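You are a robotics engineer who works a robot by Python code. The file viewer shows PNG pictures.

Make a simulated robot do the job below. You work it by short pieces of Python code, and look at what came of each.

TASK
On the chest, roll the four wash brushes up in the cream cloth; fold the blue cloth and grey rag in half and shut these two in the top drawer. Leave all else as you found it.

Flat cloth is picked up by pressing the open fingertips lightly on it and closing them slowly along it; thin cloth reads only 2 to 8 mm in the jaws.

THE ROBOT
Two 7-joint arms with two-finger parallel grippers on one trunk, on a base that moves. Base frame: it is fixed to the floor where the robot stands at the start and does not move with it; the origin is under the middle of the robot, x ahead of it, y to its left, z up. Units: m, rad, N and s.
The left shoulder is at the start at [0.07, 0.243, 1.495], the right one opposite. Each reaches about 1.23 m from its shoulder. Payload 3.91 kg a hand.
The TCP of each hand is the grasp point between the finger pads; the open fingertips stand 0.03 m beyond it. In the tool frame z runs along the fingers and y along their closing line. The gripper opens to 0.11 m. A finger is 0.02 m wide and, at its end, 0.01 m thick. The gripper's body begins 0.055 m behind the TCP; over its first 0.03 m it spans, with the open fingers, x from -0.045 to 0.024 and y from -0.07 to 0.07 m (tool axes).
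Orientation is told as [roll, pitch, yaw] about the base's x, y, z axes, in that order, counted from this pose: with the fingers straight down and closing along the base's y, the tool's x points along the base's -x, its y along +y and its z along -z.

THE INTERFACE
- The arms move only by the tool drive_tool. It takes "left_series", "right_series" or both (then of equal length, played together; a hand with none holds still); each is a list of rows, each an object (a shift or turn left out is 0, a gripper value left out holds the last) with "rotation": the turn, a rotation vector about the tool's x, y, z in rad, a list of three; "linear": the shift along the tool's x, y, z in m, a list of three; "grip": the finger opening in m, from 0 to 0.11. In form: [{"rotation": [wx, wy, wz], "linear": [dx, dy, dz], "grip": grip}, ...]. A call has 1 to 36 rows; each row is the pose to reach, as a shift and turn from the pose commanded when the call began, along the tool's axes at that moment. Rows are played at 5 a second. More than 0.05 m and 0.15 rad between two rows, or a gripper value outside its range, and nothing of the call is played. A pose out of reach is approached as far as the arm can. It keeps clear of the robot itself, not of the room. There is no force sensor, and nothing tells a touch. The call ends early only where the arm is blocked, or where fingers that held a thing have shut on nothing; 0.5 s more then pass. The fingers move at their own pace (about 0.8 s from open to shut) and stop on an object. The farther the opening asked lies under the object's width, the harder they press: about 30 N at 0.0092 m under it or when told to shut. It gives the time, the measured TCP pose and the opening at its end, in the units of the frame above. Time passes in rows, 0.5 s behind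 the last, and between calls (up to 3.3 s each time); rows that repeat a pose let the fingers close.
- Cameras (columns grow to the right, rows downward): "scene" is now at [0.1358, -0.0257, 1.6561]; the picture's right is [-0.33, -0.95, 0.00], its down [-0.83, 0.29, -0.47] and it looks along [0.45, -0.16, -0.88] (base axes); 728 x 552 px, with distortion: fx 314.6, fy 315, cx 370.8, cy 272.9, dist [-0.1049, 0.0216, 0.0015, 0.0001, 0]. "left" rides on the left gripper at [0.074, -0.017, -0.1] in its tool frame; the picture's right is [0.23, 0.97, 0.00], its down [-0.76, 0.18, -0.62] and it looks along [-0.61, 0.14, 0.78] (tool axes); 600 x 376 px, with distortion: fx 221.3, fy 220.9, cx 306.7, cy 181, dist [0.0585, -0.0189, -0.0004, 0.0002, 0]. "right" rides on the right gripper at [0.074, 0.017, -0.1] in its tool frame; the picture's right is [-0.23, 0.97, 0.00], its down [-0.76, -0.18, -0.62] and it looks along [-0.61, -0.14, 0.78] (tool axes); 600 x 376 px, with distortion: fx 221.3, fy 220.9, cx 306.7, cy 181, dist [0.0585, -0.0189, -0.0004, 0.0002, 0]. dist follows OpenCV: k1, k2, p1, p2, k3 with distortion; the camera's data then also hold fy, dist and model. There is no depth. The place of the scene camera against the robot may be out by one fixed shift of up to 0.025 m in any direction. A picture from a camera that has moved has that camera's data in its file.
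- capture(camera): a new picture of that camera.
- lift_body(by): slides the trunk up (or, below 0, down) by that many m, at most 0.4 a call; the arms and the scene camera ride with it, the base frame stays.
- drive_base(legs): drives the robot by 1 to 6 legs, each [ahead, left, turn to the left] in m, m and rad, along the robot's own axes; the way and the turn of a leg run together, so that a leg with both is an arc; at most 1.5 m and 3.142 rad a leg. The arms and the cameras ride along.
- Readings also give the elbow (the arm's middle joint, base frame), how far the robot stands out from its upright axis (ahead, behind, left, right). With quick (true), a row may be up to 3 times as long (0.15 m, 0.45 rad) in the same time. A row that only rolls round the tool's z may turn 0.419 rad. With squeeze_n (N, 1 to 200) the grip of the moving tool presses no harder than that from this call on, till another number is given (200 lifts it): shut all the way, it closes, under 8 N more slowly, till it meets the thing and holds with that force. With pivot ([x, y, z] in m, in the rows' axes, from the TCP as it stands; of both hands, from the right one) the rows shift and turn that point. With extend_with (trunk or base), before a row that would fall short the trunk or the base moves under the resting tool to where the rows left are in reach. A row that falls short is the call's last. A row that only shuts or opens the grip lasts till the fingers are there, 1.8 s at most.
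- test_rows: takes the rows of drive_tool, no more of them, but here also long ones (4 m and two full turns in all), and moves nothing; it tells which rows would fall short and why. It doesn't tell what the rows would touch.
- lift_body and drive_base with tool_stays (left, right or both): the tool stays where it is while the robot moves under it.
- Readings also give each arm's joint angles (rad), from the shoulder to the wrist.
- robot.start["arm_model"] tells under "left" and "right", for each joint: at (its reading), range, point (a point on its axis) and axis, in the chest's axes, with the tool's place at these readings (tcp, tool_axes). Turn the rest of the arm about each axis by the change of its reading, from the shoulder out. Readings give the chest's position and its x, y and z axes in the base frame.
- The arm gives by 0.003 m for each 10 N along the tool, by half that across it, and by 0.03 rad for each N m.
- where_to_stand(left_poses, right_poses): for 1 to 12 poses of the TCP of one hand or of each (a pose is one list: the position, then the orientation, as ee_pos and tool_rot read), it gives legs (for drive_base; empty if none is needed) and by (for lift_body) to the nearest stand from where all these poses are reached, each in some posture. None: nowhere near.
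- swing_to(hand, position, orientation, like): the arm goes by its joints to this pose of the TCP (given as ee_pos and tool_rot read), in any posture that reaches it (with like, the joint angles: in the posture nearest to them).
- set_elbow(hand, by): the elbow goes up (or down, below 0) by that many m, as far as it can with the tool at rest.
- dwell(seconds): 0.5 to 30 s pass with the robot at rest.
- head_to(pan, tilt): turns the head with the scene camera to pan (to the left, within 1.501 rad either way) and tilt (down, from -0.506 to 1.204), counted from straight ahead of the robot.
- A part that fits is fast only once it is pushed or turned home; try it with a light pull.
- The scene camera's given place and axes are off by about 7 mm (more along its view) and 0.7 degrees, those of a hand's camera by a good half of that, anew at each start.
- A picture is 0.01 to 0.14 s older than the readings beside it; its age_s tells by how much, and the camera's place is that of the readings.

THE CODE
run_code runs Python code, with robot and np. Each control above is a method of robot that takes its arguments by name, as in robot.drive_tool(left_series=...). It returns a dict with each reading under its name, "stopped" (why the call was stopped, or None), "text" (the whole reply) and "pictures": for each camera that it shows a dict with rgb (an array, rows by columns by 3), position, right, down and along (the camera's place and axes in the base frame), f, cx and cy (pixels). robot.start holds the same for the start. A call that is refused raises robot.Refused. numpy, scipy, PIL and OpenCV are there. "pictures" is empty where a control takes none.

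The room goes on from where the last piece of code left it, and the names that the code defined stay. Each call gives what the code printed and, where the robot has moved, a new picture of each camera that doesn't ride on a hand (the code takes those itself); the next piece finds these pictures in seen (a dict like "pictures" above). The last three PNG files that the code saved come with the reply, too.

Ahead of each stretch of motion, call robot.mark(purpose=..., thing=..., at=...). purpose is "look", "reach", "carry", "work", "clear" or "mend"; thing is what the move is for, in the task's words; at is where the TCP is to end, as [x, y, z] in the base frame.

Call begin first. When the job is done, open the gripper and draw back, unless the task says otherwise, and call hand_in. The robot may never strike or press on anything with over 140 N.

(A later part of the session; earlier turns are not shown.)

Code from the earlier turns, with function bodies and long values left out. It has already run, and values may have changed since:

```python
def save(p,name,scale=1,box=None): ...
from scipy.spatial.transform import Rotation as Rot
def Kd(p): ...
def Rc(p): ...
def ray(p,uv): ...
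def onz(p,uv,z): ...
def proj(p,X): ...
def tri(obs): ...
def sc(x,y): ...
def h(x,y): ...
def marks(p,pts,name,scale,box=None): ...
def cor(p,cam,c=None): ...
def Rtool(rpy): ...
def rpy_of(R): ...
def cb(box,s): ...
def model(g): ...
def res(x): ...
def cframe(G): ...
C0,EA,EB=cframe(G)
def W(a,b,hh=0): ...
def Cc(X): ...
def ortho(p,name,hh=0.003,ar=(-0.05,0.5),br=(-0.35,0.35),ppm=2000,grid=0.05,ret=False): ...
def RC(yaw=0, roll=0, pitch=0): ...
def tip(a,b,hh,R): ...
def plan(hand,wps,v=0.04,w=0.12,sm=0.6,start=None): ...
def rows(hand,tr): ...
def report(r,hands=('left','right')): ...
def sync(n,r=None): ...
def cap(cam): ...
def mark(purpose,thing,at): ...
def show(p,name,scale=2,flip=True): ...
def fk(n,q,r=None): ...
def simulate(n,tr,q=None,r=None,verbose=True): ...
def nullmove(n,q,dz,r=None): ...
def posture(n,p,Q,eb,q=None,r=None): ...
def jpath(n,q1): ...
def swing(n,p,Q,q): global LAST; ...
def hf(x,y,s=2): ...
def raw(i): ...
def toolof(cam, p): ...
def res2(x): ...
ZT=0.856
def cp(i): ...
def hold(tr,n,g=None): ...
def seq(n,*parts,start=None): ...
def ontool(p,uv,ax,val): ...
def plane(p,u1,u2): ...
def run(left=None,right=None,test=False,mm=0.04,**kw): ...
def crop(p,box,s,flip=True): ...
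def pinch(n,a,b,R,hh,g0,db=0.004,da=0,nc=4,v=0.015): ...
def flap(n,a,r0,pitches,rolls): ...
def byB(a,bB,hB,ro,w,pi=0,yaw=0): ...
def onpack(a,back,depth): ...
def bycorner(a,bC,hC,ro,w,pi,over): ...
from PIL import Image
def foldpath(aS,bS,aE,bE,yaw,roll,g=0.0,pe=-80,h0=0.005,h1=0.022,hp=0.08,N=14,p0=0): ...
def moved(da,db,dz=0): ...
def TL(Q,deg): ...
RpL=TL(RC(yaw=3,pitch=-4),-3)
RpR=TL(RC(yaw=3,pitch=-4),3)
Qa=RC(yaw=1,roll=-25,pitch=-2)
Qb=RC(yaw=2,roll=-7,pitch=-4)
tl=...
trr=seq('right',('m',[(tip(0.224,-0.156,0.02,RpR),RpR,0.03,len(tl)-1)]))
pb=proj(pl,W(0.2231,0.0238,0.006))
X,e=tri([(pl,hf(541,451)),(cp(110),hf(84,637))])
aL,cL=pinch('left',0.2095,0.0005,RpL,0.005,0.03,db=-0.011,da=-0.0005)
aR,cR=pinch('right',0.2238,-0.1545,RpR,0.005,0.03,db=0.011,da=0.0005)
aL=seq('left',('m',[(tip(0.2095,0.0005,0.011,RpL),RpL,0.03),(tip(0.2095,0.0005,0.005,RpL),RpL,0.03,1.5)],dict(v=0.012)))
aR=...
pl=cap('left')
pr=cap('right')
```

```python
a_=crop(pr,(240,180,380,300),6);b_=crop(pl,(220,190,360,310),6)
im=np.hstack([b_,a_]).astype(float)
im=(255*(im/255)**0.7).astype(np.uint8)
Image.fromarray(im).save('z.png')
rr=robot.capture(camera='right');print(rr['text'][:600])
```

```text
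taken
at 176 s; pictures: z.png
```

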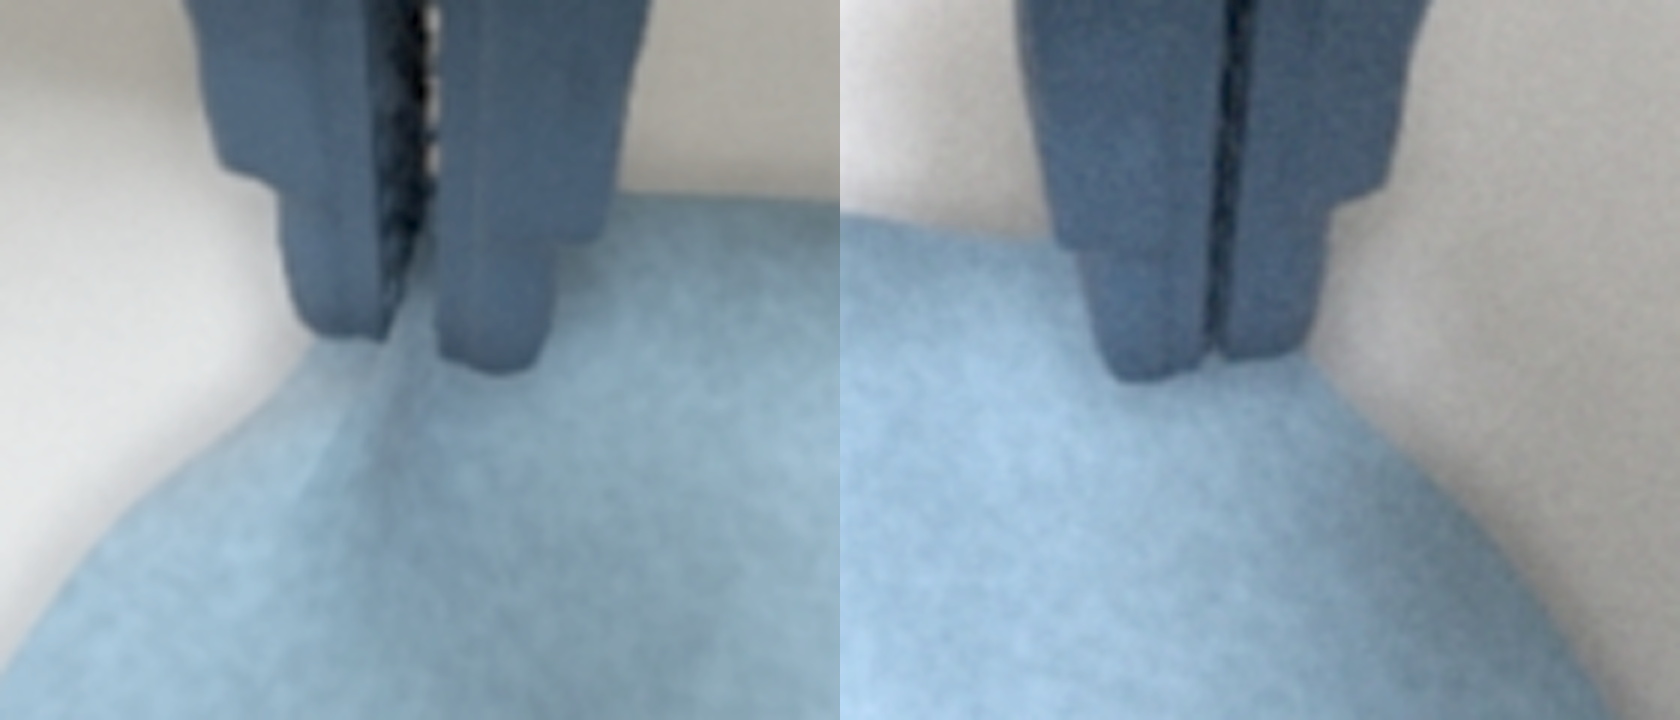

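```python
mark('mend','blue cloth',tip(0.2235,-0.151,0.005,RC(yaw=3,pitch=-4)))
RpR0=RC(yaw=3,pitch=-4);RpL8=TL(RC(yaw=3,pitch=-4),-8)
trr=[(tip(0.2240,-0.1435-0.0075*(i+1)/4,0.0062,RpR),RpR,0.036*(i+1)/4) for i in range(4)]
trr+=[(tip(0.2238,-0.151,0.0062,RpR),RpR,0.036),(tip(0.2235,-0.151,0.0058,TL(RpR0,1.5)),TL(RpR0,1.5),0.036),(tip(0.2235,-0.151,0.005,RpR0),RpR0,0.036)]
tl=seq('left',('m',[(tip(0.2092,-0.0095,0.0075,RpL8),RpL8,0.0,5)]))
run(left=tl,right=trr)
pl=cap('left');pr=cap('right');show(pl,'l1.png');show(pr,'r1.png')
```

```text
left t 177.3 tip [ 0.2095 -0.0105  0.0088] err mm [ 0.1 -1.1  1.3] rot [ 0.003 -0.001  0.   ] w 0.0036 q [0.668, 0.182, -1.26, 1.593, 0.684, -1.484, 1.096] elb [-0.08  0.44  0.22]
right t 177.3 tip [ 0.2239 -0.1503  0.008 ] err mm [0.6 0.5 3. ] rot [0.004 0.001 0.002] w 0.0362 q [-0.007, 0.138, 0.058, 1.908, 0.136, -1.831, 0.115] elb [-0.28 -0.23  0.1 ]
left pic 115
right pic 116
at 177 s; pictures: scene, l1.png, r1.png
```

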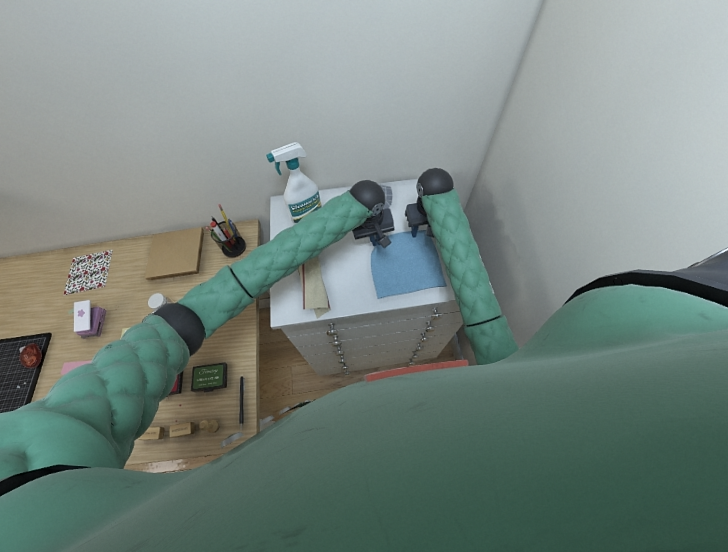

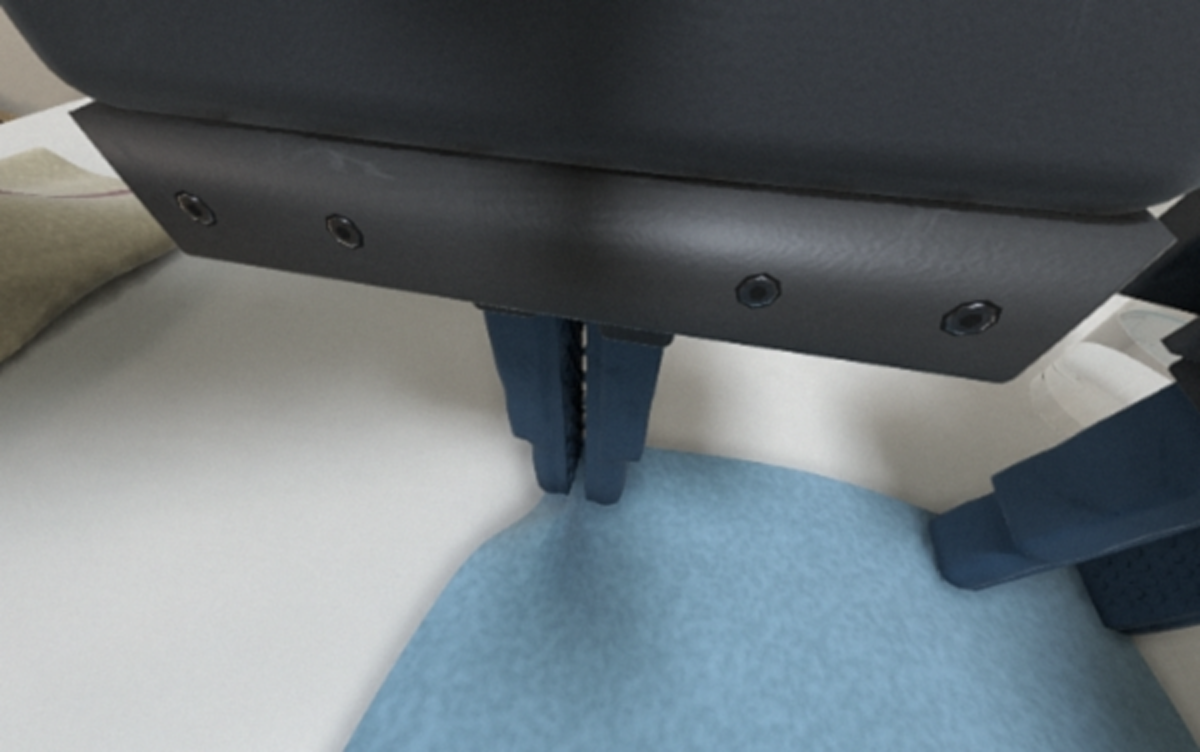

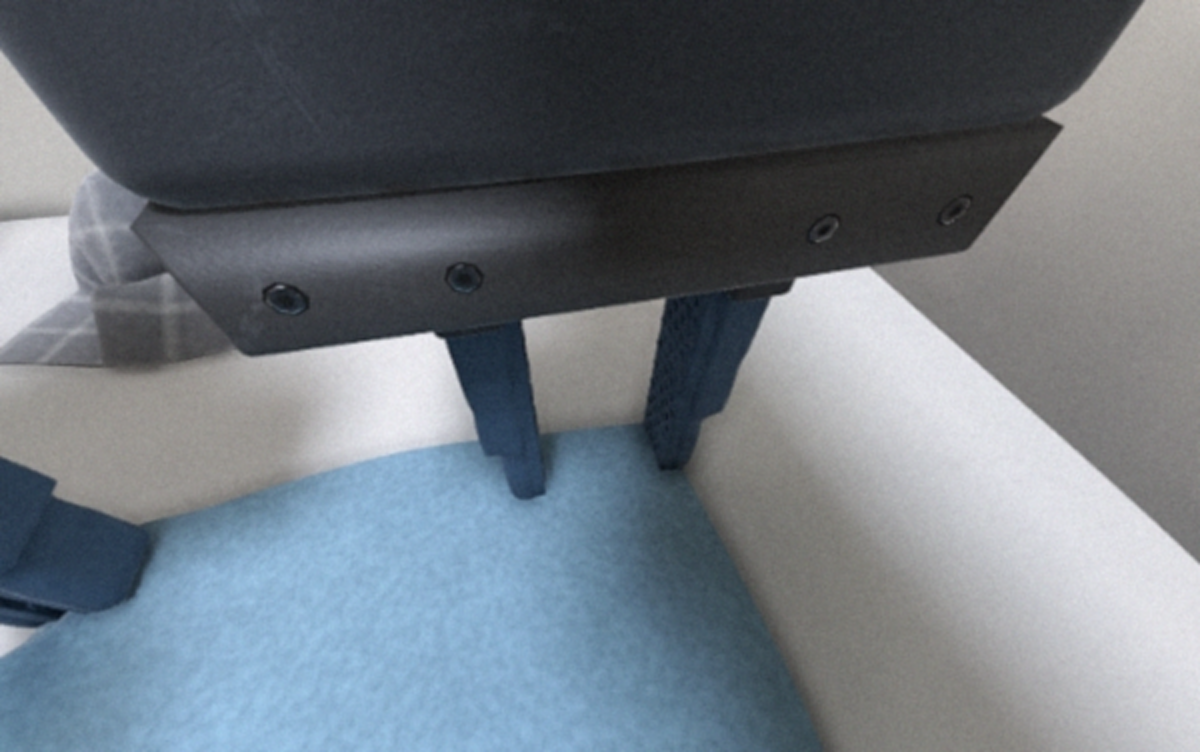

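```python
Qr=TL(RpR0,-0.5)
trr=[(tip(0.2235,-0.151+0.0135*(i+1)/5,0.0046,Qr),Qr,0.036*(1-(i+1)/5)) for i in range(5)]
run(right=trr)
pr=cap('right');show(pr,'r1.png')
```

```text
right t 178.6 tip [ 0.2239 -0.1389  0.0079] err mm [ 0.2 -1.4  3.3] rot [-0.003  0.002  0.005] w 0.0036 q [-0.003, 0.131, 0.035, 1.908, 0.112, -1.833, 0.129] elb [-0.27 -0.22  0.1 ]
right pic 117
at 179 s; pictures: scene, r1.png
```

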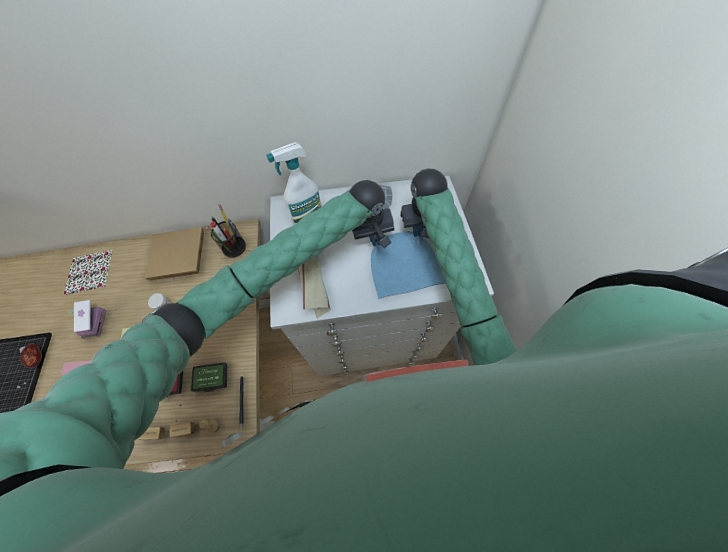

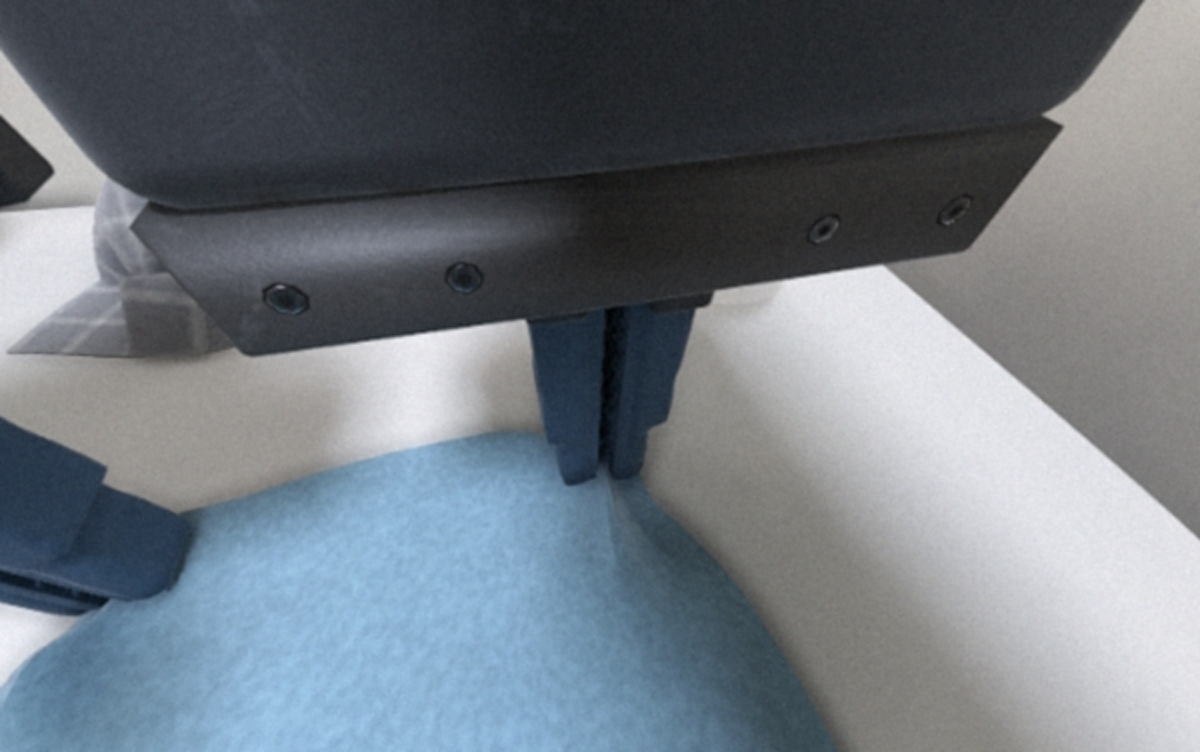

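```python
def foldrows(P0,P1,hp,yaw,p0,pe,t0,t1,N=16):
    out=[]
    for i in range(1,N+1):
        s=i/N;s=0.5*s+0.5*(0.5-0.5*np.cos(np.pi*s));th=np.pi*s
        a=(P0[0]+P1[0])/2+(P0[0]-P1[0])/2*np.cos(th);b=(P0[1]+P1[1])/2+(P0[1]-P1[1])/2*np.cos(th)
        hh=P0[2]+(P1[2]-P0[2])*s+(hp-(P0[2]+P1[2])/2)*np.sin(th)
        Q=TL(RC(yaw=yaw,pitch=p0+(pe-p0)*s),t0+(t1-t0)*min(1,s*3));out.append((tip(a,b,hh,Q),Q,0.0))
    return out
FLp=foldrows((0.2095,-0.0098,0.008),(0.0495,-0.016,0.024),0.074,3,-4,-75,-8,-5)
FRp=foldrows((0.2237,-0.138,0.008),(0.061,-0.1435,0.024),0.074,3,-4,-75,-0.5,5)
for x_,y_ in zip(FLp,FRp): print(Cc(x_[0]+.03*x_[1][:,2]).round(3),Cc(y_[0]+.03*y_[1][:,2]).round(3))
run(left=FLp,right=FRp,test=True)
mark('work','blue cloth',FLp[-1][0])
run(left=FLp[:11],right=FRp[:11])
pl=cap('left');pr=cap('right');show(pl,'l1.png');show(pr,'r1.png')
```

```text
[ 0.209 -0.01   0.015] [ 0.223 -0.138  0.015]
[ 0.207 -0.01   0.024] [ 0.221 -0.138  0.024]
[ 0.202 -0.01   0.034] [ 0.216 -0.138  0.034]
[ 0.194 -0.01   0.045] [ 0.208 -0.139  0.045]
[ 0.183 -0.011  0.055] [ 0.197 -0.139  0.055]
[ 0.168 -0.011  0.064] [ 0.181 -0.139  0.064]
[ 0.149 -0.012  0.071] [ 0.163 -0.14   0.071]
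[ 0.13  -0.013  0.074] [ 0.142 -0.141  0.074]
[ 0.11  -0.014  0.073] [ 0.122 -0.141  0.073]
[ 0.091 -0.014  0.07 ] [ 0.104 -0.142  0.07 ]
[ 0.076 -0.015  0.063] [ 0.088 -0.143  0.063]
[ 0.065 -0.015  0.055] [ 0.076 -0.143  0.055]
[ 0.057 -0.016  0.046] [ 0.068 -0.143  0.046]
[ 0.052 -0.016  0.037] [ 0.064 -0.143  0.037]
[ 0.05  -0.016  0.03 ] [ 0.062 -0.143  0.03 ]
[ 0.049 -0.016  0.024] [ 0.061 -0.143  0.024]
left sim end q [ 0.47  0.33 -1.74  1.85 -0.92 -1.4   1.72] elbow [-0.204  0.494  0.17 ] min b 0.444 min h 0.17 max err 0.0 margin [1.62 0.59 0.83 0.51 1.95 0.54 1.28]
right sim end q [-0.69 -0.02  0.08  2.1  -0.05 -0.1   0.06] elbow [-0.635 -0.209  0.2  ] min b -0.24 min h 0.101 max err 0.0002 margin [0.46 0.38 2.48 0.23 2.73 0.21 2.87]
16 rows: every row is in reach
left t 181.4 tip [ 0.0757 -0.0148  0.0619] err mm [-0.5  0.3 -1.1] rot [-0.001 -0.005  0.   ] w 0.0032 q [0.529, 0.326, -1.62, 1.995, -0.463, -1.44, 1.518] elb [-0.18  0.5   0.18]
right t 181.4 tip [ 0.0888 -0.1426  0.063 ] err mm [ 0.8 -0.3  0.2] rot [0.004 0.001 0.001] w 0.0029 q [-0.607, 0.04, 0.079, 2.278, 0.028, -0.696, 0.072] elb [-0.59 -0.23  0.17]
left pic 118
right pic 119
at 181 s; pictures: scene, l1.png, r1.png
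```

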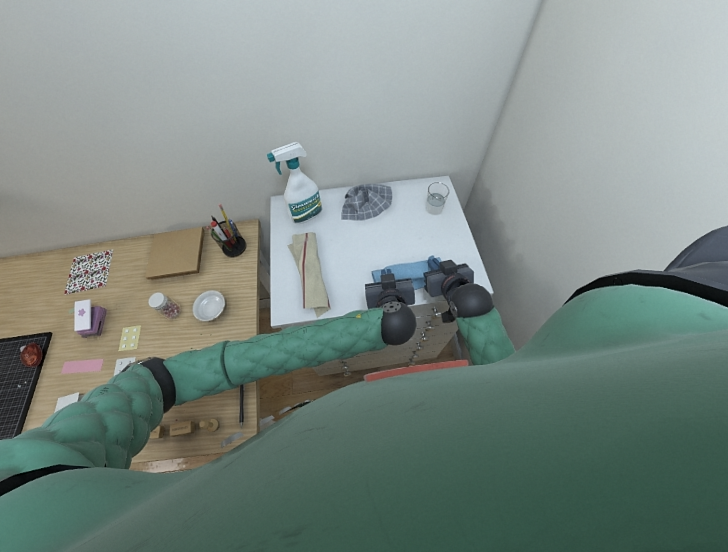

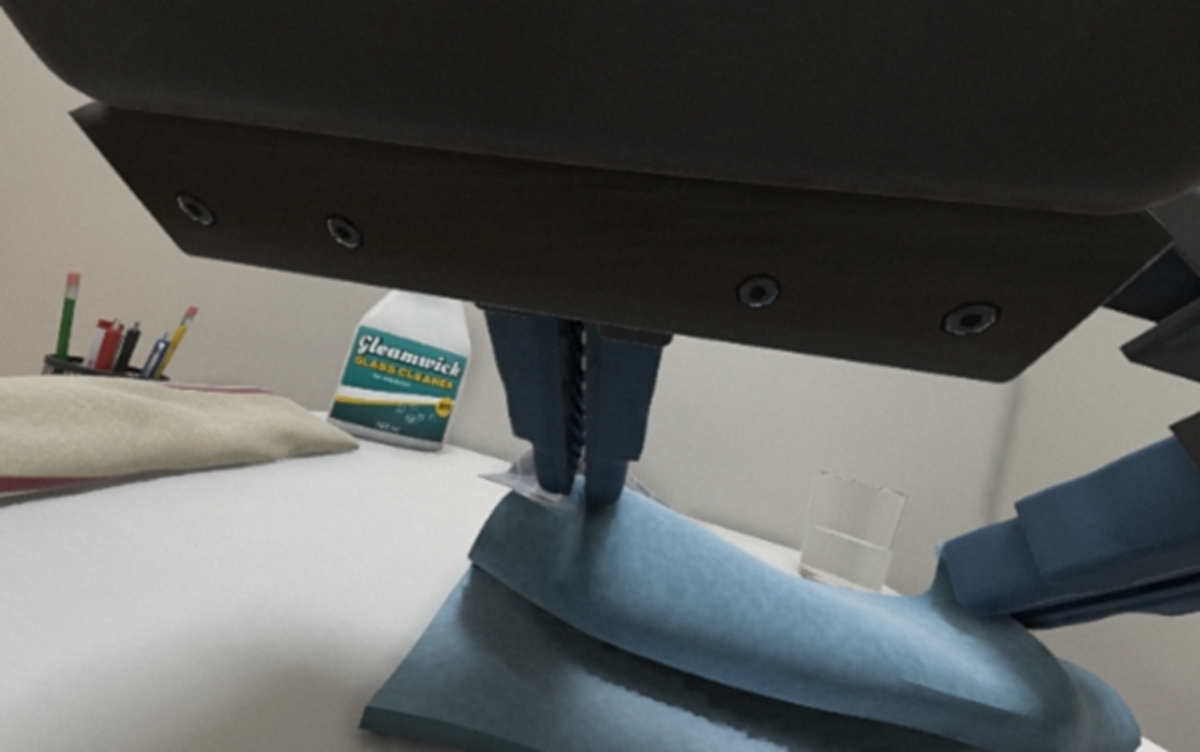

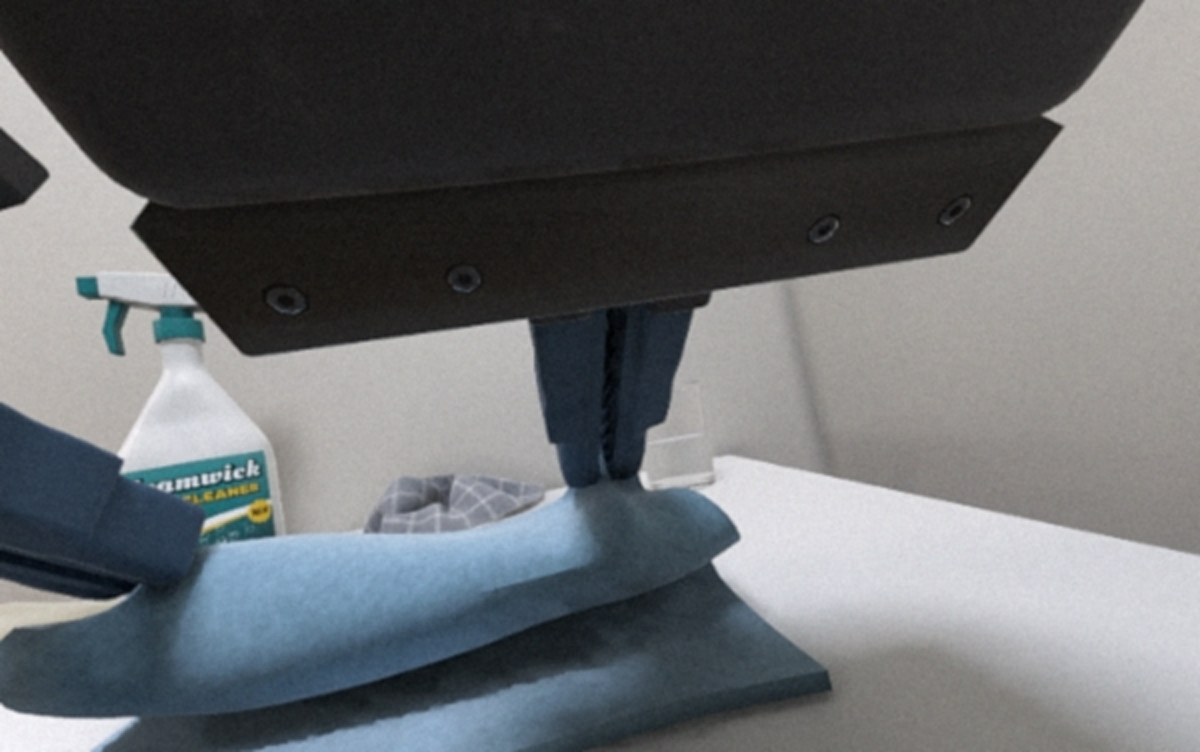

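```python
ps=cap('scene')
Image.fromarray(crop(ps,(350,230,490,340),9,flip=False)).save('z.png')
print('FL',Cc(onz(pl,hf(366,708),ZT+0.006)).round(4),Cc(onz(pl,hf(360,727),ZT+0.001)).round(4))
print('FR',Cc(onz(pr,hf(828,671),ZT+0.006)).round(4),Cc(onz(pr,hf(831,688),ZT+0.001)).round(4))
print('Lside',Cc(onz(pl,hf(470,568),ZT+0.006)).round(4),'Rside',Cc(onz(pr,hf(712,562),ZT+0.006)).round(4))
print(Cc(pl['position']),Cc(pr['position']))
for nm,pp,uv,bb in[('Lknee',pl,(469,557),0.015),('Rknee',pr,(739,538),-0.175),('Ltop',pl,(514,490),0.01)]:
    o,v=ray(pp,hf(*uv));t=(bb-Cc(o)[1])/(v@EB);print(nm,Cc(o+t*v).round(3))
```

```text
scene pic 120
FL [0.0344 0.0128 0.006 ] [0.0359 0.0133 0.001 ]
FR [ 0.0527 -0.1856  0.006 ] [ 0.0545 -0.1861  0.001 ]
Lside [0.1192 0.0208 0.006 ] Rside [ 0.1329 -0.1832  0.006 ]
[-0.063  -0.0232  0.0771] [-0.0586 -0.1374  0.0765]
Lknee [0.089 0.015 0.021]
Rknee [ 0.063 -0.175  0.036]
Ltop [0.106 0.01  0.043]
at 181 s; pictures: z.png
```

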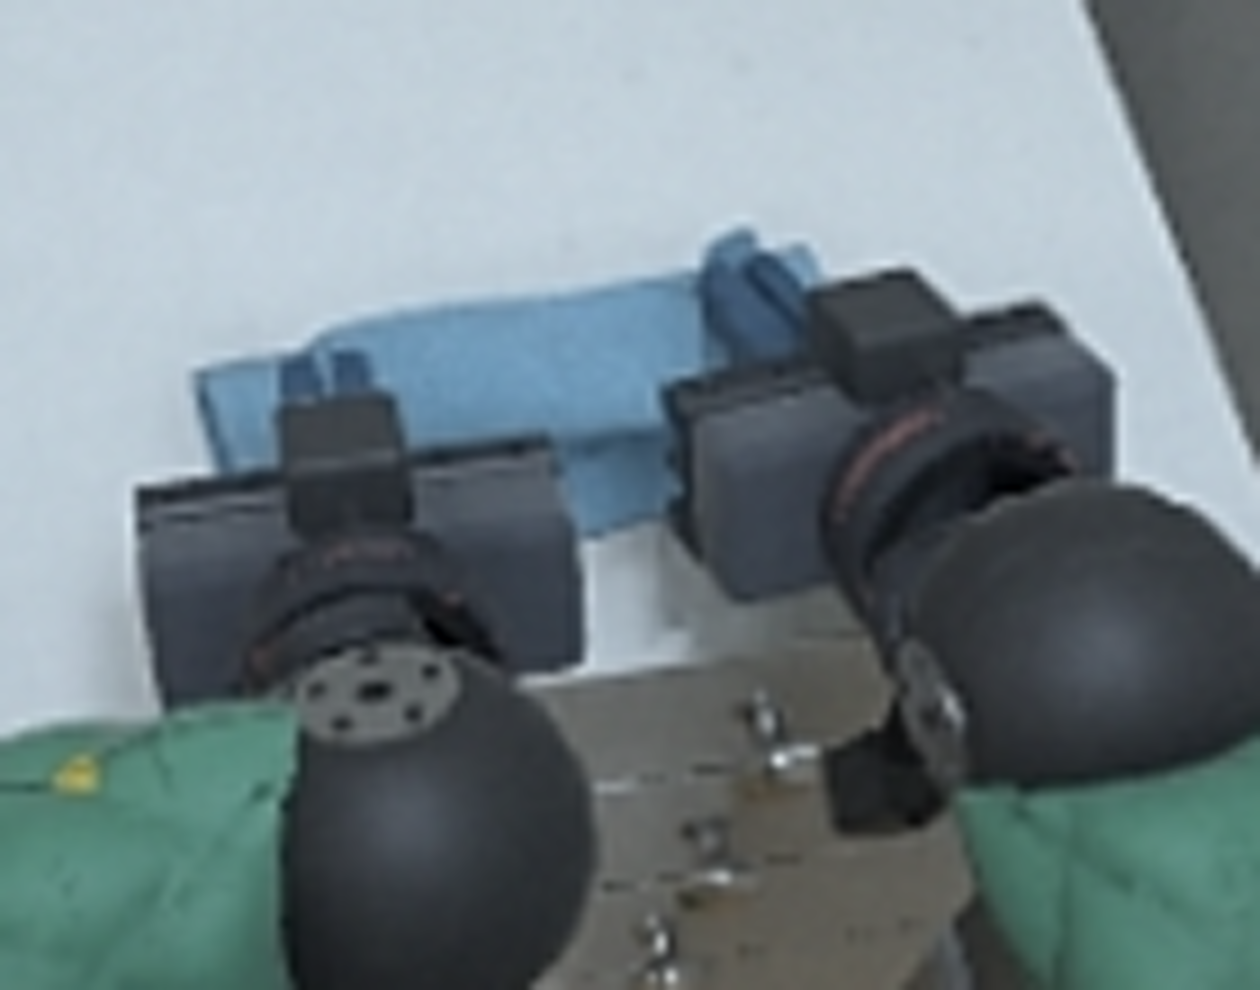

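```python
print(Cc(onz(ps,(371.7,271.1),ZT+0.014)).round(3),Cc(onz(ps,(439.8,257.2),ZT+0.014)).round(3),Cc(onz(ps,(350+610/9,230+535/9),ZT+0.005)).round(3))
def QL(pt,t=-5,y=4): return TL(RC(yaw=y,pitch=pt),t)
def QR(pt,t=5,y=4): return TL(RC(yaw=y,pitch=pt),t)
tl=seq('left',('m',[(tip(0.060,-0.016,0.053,QL(-74)),QL(-74),0),(tip(0.052,-0.017,0.038,QL(-88)),QL(-88),0)],dict(w=0.10)))
trr=seq('right',('m',[(tip(0.073,-0.144,0.053,QR(-74)),QR(-74),0),(tip(0.066,-0.145,0.038,QR(-88)),QR(-88),0)],dict(w=0.10)))
print(len(tl),len(trr))
run(left=tl,right=trr,test=True)
for t_ in (tl[-1],trr[-1]): print('cam',Cc(t_[0]+t_[1]@np.array([0.074,0.017,-0.1])).round(3),'body',Cc(t_[0]+t_[1]@np.array([0.024,0,-0.055])).round(3))
```

```text
[0.11  0.018 0.014] [ 0.126 -0.186  0.014] [ 0.038 -0.101  0.005]
7 7
left sim end q [ 0.48  0.31 -1.78  1.77 -1.15 -1.44  1.83] elbow [-0.202  0.486  0.169] min b 0.486 min h 0.169 max err 0.0001 margin [1.63 0.71 0.78 0.55 1.71 0.57 1.18]
right sim end q [-0.67 -0.04  0.1   2.02 -0.07  0.18  0.03] elbow [-0.631 -0.197  0.192] min b -0.228 min h 0.179 max err 0.0001 margin [0.47 0.36 2.47 0.27 2.79 1.46 2.94]
7 rows: every row is in reach
cam [-0.079  0.006 -0.033] body [-0.033 -0.011  0.017]
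cam [-0.067 -0.145 -0.032] body [-0.019 -0.154  0.018]
at 181 s; pictures: scene
```

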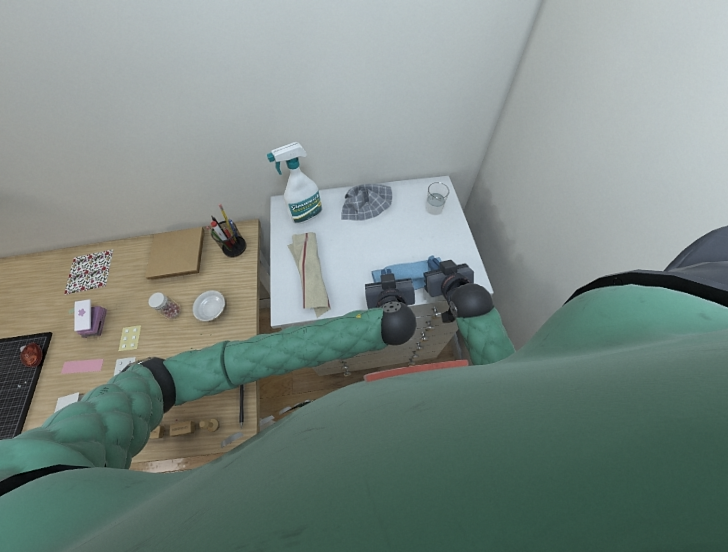

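```python
tl=seq('left',('m',[(tip(0.058,-0.016,0.054,QL(-74)),QL(-74),0),(tip(0.047,-0.017,0.038,QL(-88)),QL(-88),0)],dict(w=0.10)))
trr=seq('right',('m',[(tip(0.071,-0.144,0.054,QR(-74)),QR(-74),0),(tip(0.061,-0.145,0.038,QR(-88)),QR(-88),0)],dict(w=0.10)))
run(left=tl,right=trr)
pl=cap('left');pr=cap('right');show(pl,'l1.png');show(pr,'r1.png')
ps=cap('scene')
Image.fromarray(crop(ps,(350,230,490,340),9,flip=False)).save('z.png')
```

```text
left t 184.0 tip [ 0.0464 -0.0167  0.0371] err mm [-0.6  0.4 -1. ] rot [-0.001 -0.003 -0.002] w 0.0032 q [0.478, 0.307, -1.798, 1.782, -1.162, -1.454, 1.822] elb [-0.2   0.49  0.17]
right t 184.0 tip [ 0.061  -0.1454  0.0383] err mm [-0.1 -0.4  0.5] rot [ 0.002  0.004 -0.   ] w 0.0027 q [-0.693, -0.045, 0.099, 2.035, -0.065, 0.187, 0.028] elb [-0.64 -0.2   0.2 ]
left pic 121
right pic 122
scene pic 123
at 184 s; pictures: scene, l1.png, r1.png, z.png
```

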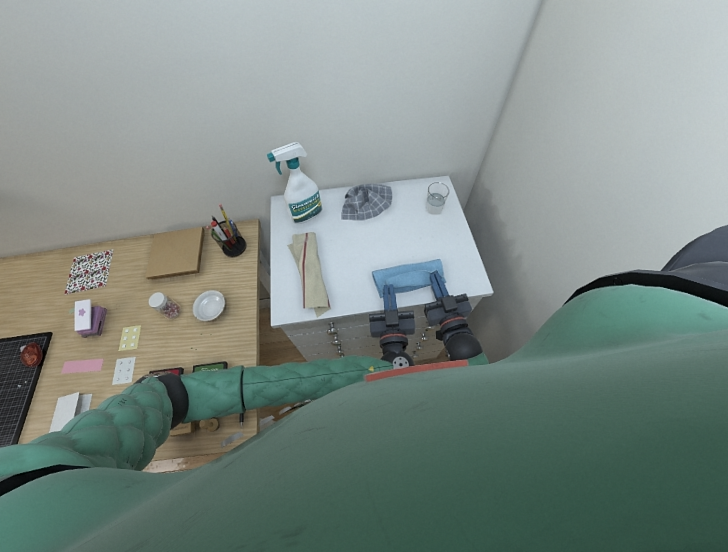

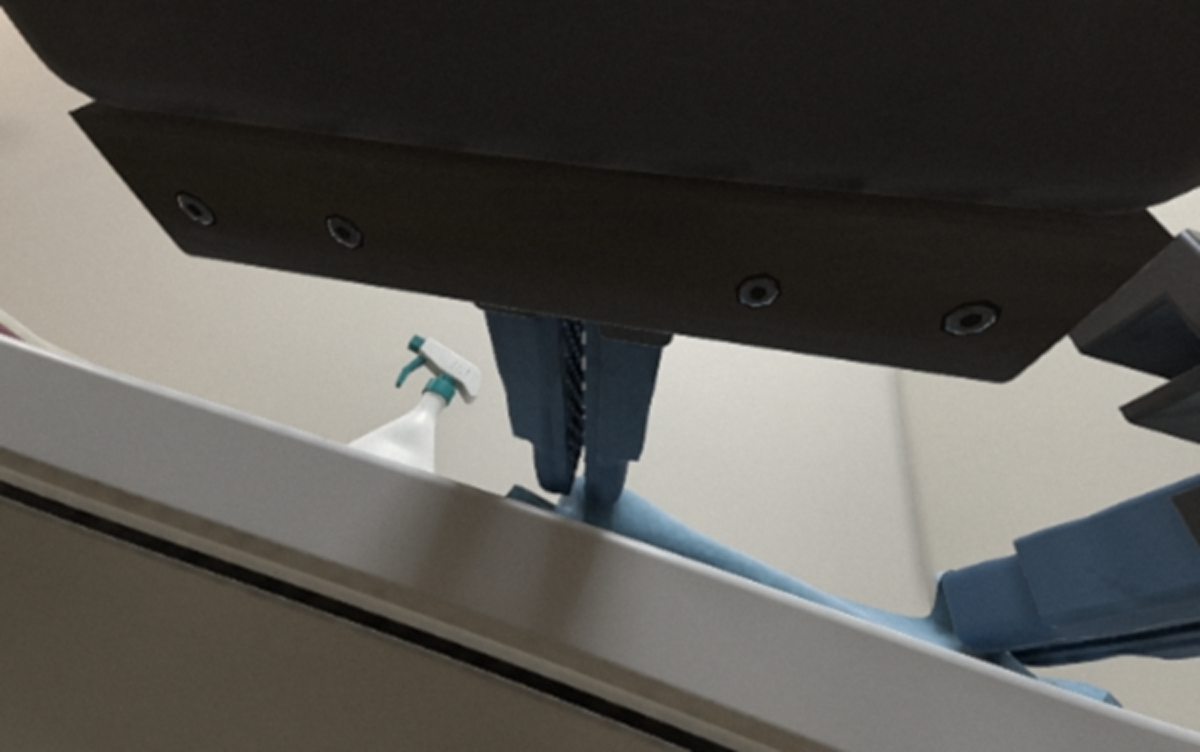

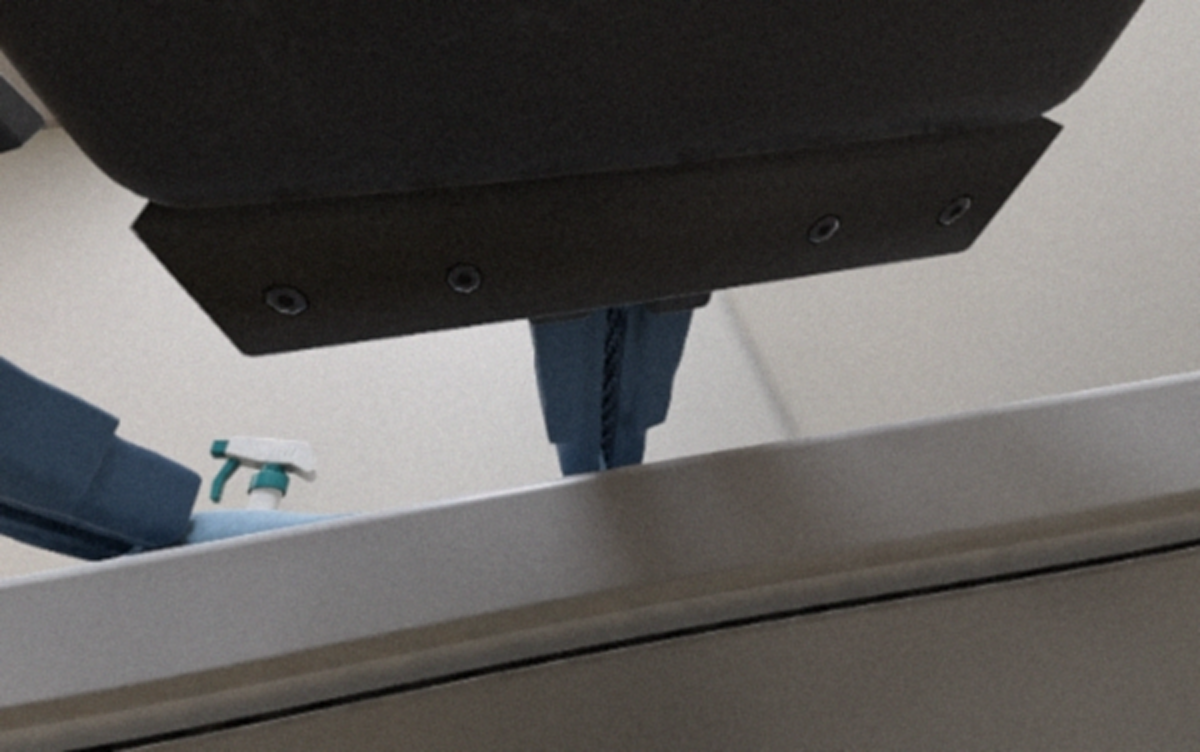

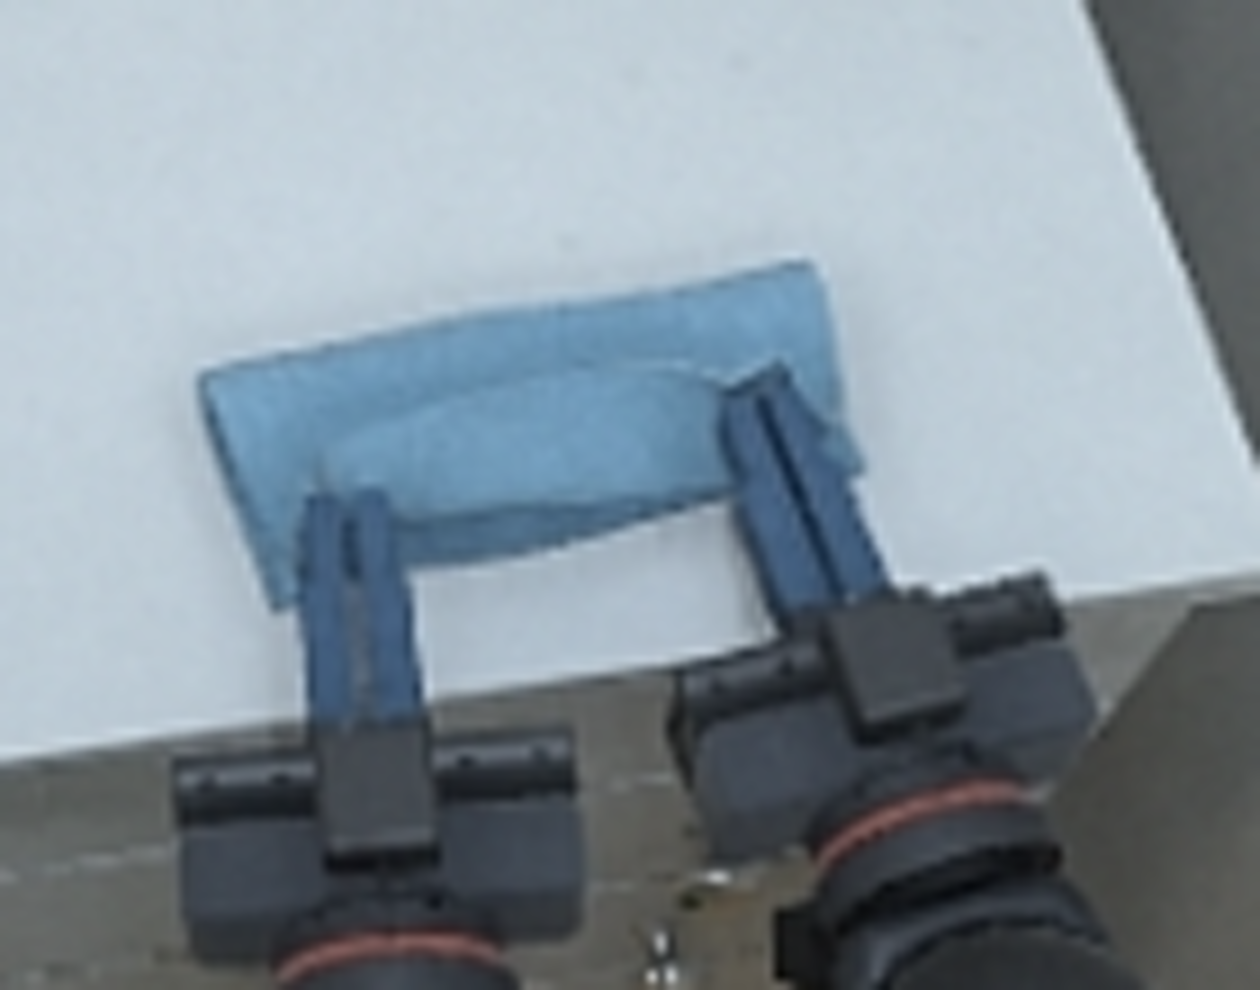

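```python
tl=seq('left',('m',[(tip(0.043,-0.010,0.036,QL(-90)),QL(-90),0,2),(tip(0.034,-0.010,0.024,QL(-93)),QL(-93),0,2)]))
trr=seq('right',('m',[(tip(0.056,-0.151,0.036,QR(-90)),QR(-90),0,2),(tip(0.047,-0.152,0.024,QR(-93)),QR(-93),0,2)]))
run(left=tl,right=trr)
ps=cap('scene')
Image.fromarray(crop(ps,(350,230,490,340),9,flip=False)).save('z.png')
```

```text
left t 185.5 tip [ 0.034  -0.0115  0.0257] err mm [-0.2 -1.3  1.5] rot [-0.005 -0.003 -0.007] w 0.0038 q [0.463, 0.307, -1.822, 1.728, -1.274, -1.477, 1.883] elb [-0.21  0.49  0.16]
right t 185.5 tip [ 0.0475 -0.1499  0.0259] err mm [0.8 1.7 1.8] rot [ 0.001 -0.005  0.008] w 0.0029 q [-0.695, -0.044, 0.108, 1.963, -0.065, 0.358, 0.024] elb [-0.64 -0.2   0.2 ]
scene pic 124
at 186 s; pictures: scene, z.png
```

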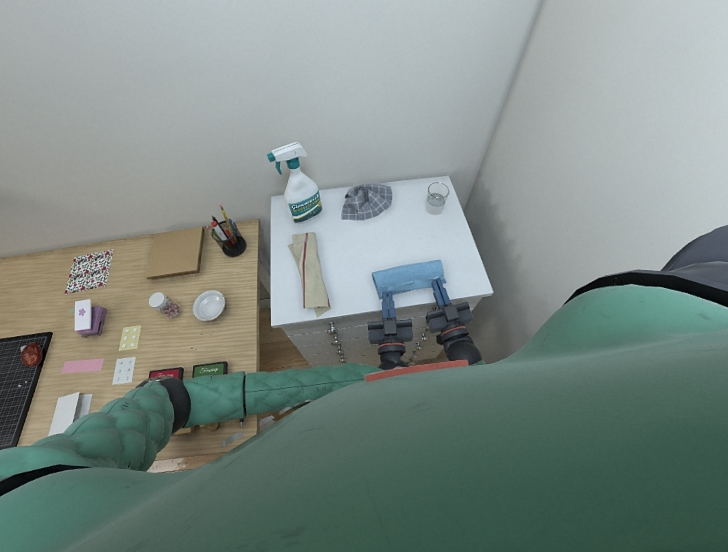

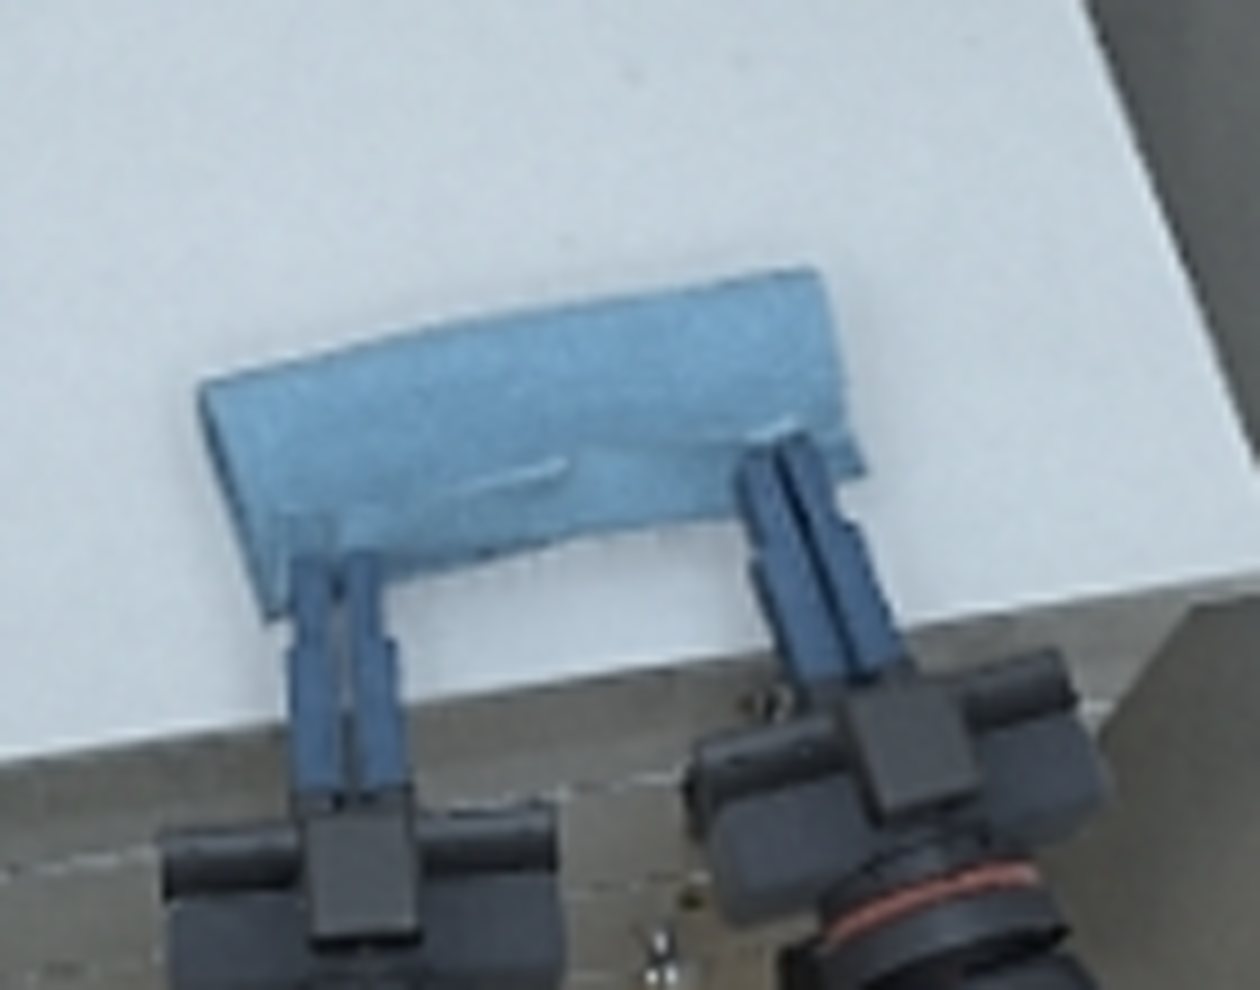

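```python
mark('mend','blue cloth',tip(0.118,-0.009,0.092,QL(-70)))
tl=seq('left',('m',[(tip(0.058,-0.011,0.055,QL(-82)),QL(-82),0),(tip(0.118,-0.009,0.092,QL(-70)),QL(-70),0)],dict(v=0.022)))
trr=seq('right',('m',[(tip(0.071,-0.1485,0.055,QR(-82)),QR(-82),0),(tip(0.131,-0.1465,0.092,QR(-70)),QR(-70),0)],dict(v=0.022)))
print(len(tl))
for t_ in trr: print('cam',Cc(t_[0]+t_[1]@np.array([0.074,0.017,-0.1])).round(3),'body',Cc(t_[0]+t_[1]@np.array([0.024,0,-0.055])).round(3))
run(left=tl,right=trr)
pl=cap('left');pr=cap('right');show(pl,'l1.png');show(pr,'r1.png')
ps=cap('scene')
Image.fromarray(crop(ps,(350,215,490,325),9,flip=False)).save('z.png')
```

```text
7
cam [-0.075 -0.15  -0.031] body [-0.027 -0.159  0.018]
cam [-0.069 -0.149 -0.007] body [-0.017 -0.158  0.038]
cam [-0.059 -0.148  0.013] body [-0.004 -0.157  0.055]
cam [-0.045 -0.147  0.031] body [ 0.012 -0.157  0.07 ]
cam [-0.032 -0.147  0.049] body [ 0.027 -0.156  0.084]
cam [-0.021 -0.146  0.063] body [ 0.04  -0.156  0.095]
cam [-0.017 -0.146  0.067] body [ 0.043 -0.156  0.099]
left t 187.3 tip [ 0.1174 -0.0098  0.0911] err mm [-0.7 -0.4 -1.1] rot [-0.006 -0.005 -0.007] w 0.0034 q [0.564, 0.332, -1.644, 1.948, -0.693, -1.382, 1.606] elb [-0.16  0.51  0.2 ]
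right t 187.3 tip [ 0.1311 -0.1463  0.0916] err mm [ 0.1  0.  -0.3] rot [0.005 0.002 0.002] w 0.0027 q [-0.572, 0.044, 0.087, 2.224, -0.01, -0.44, 0.066] elb [-0.57 -0.23  0.16]
left pic 125
right pic 126
scene pic 127
at 187 s; pictures: scene, l1.png, r1.png, z.png
```

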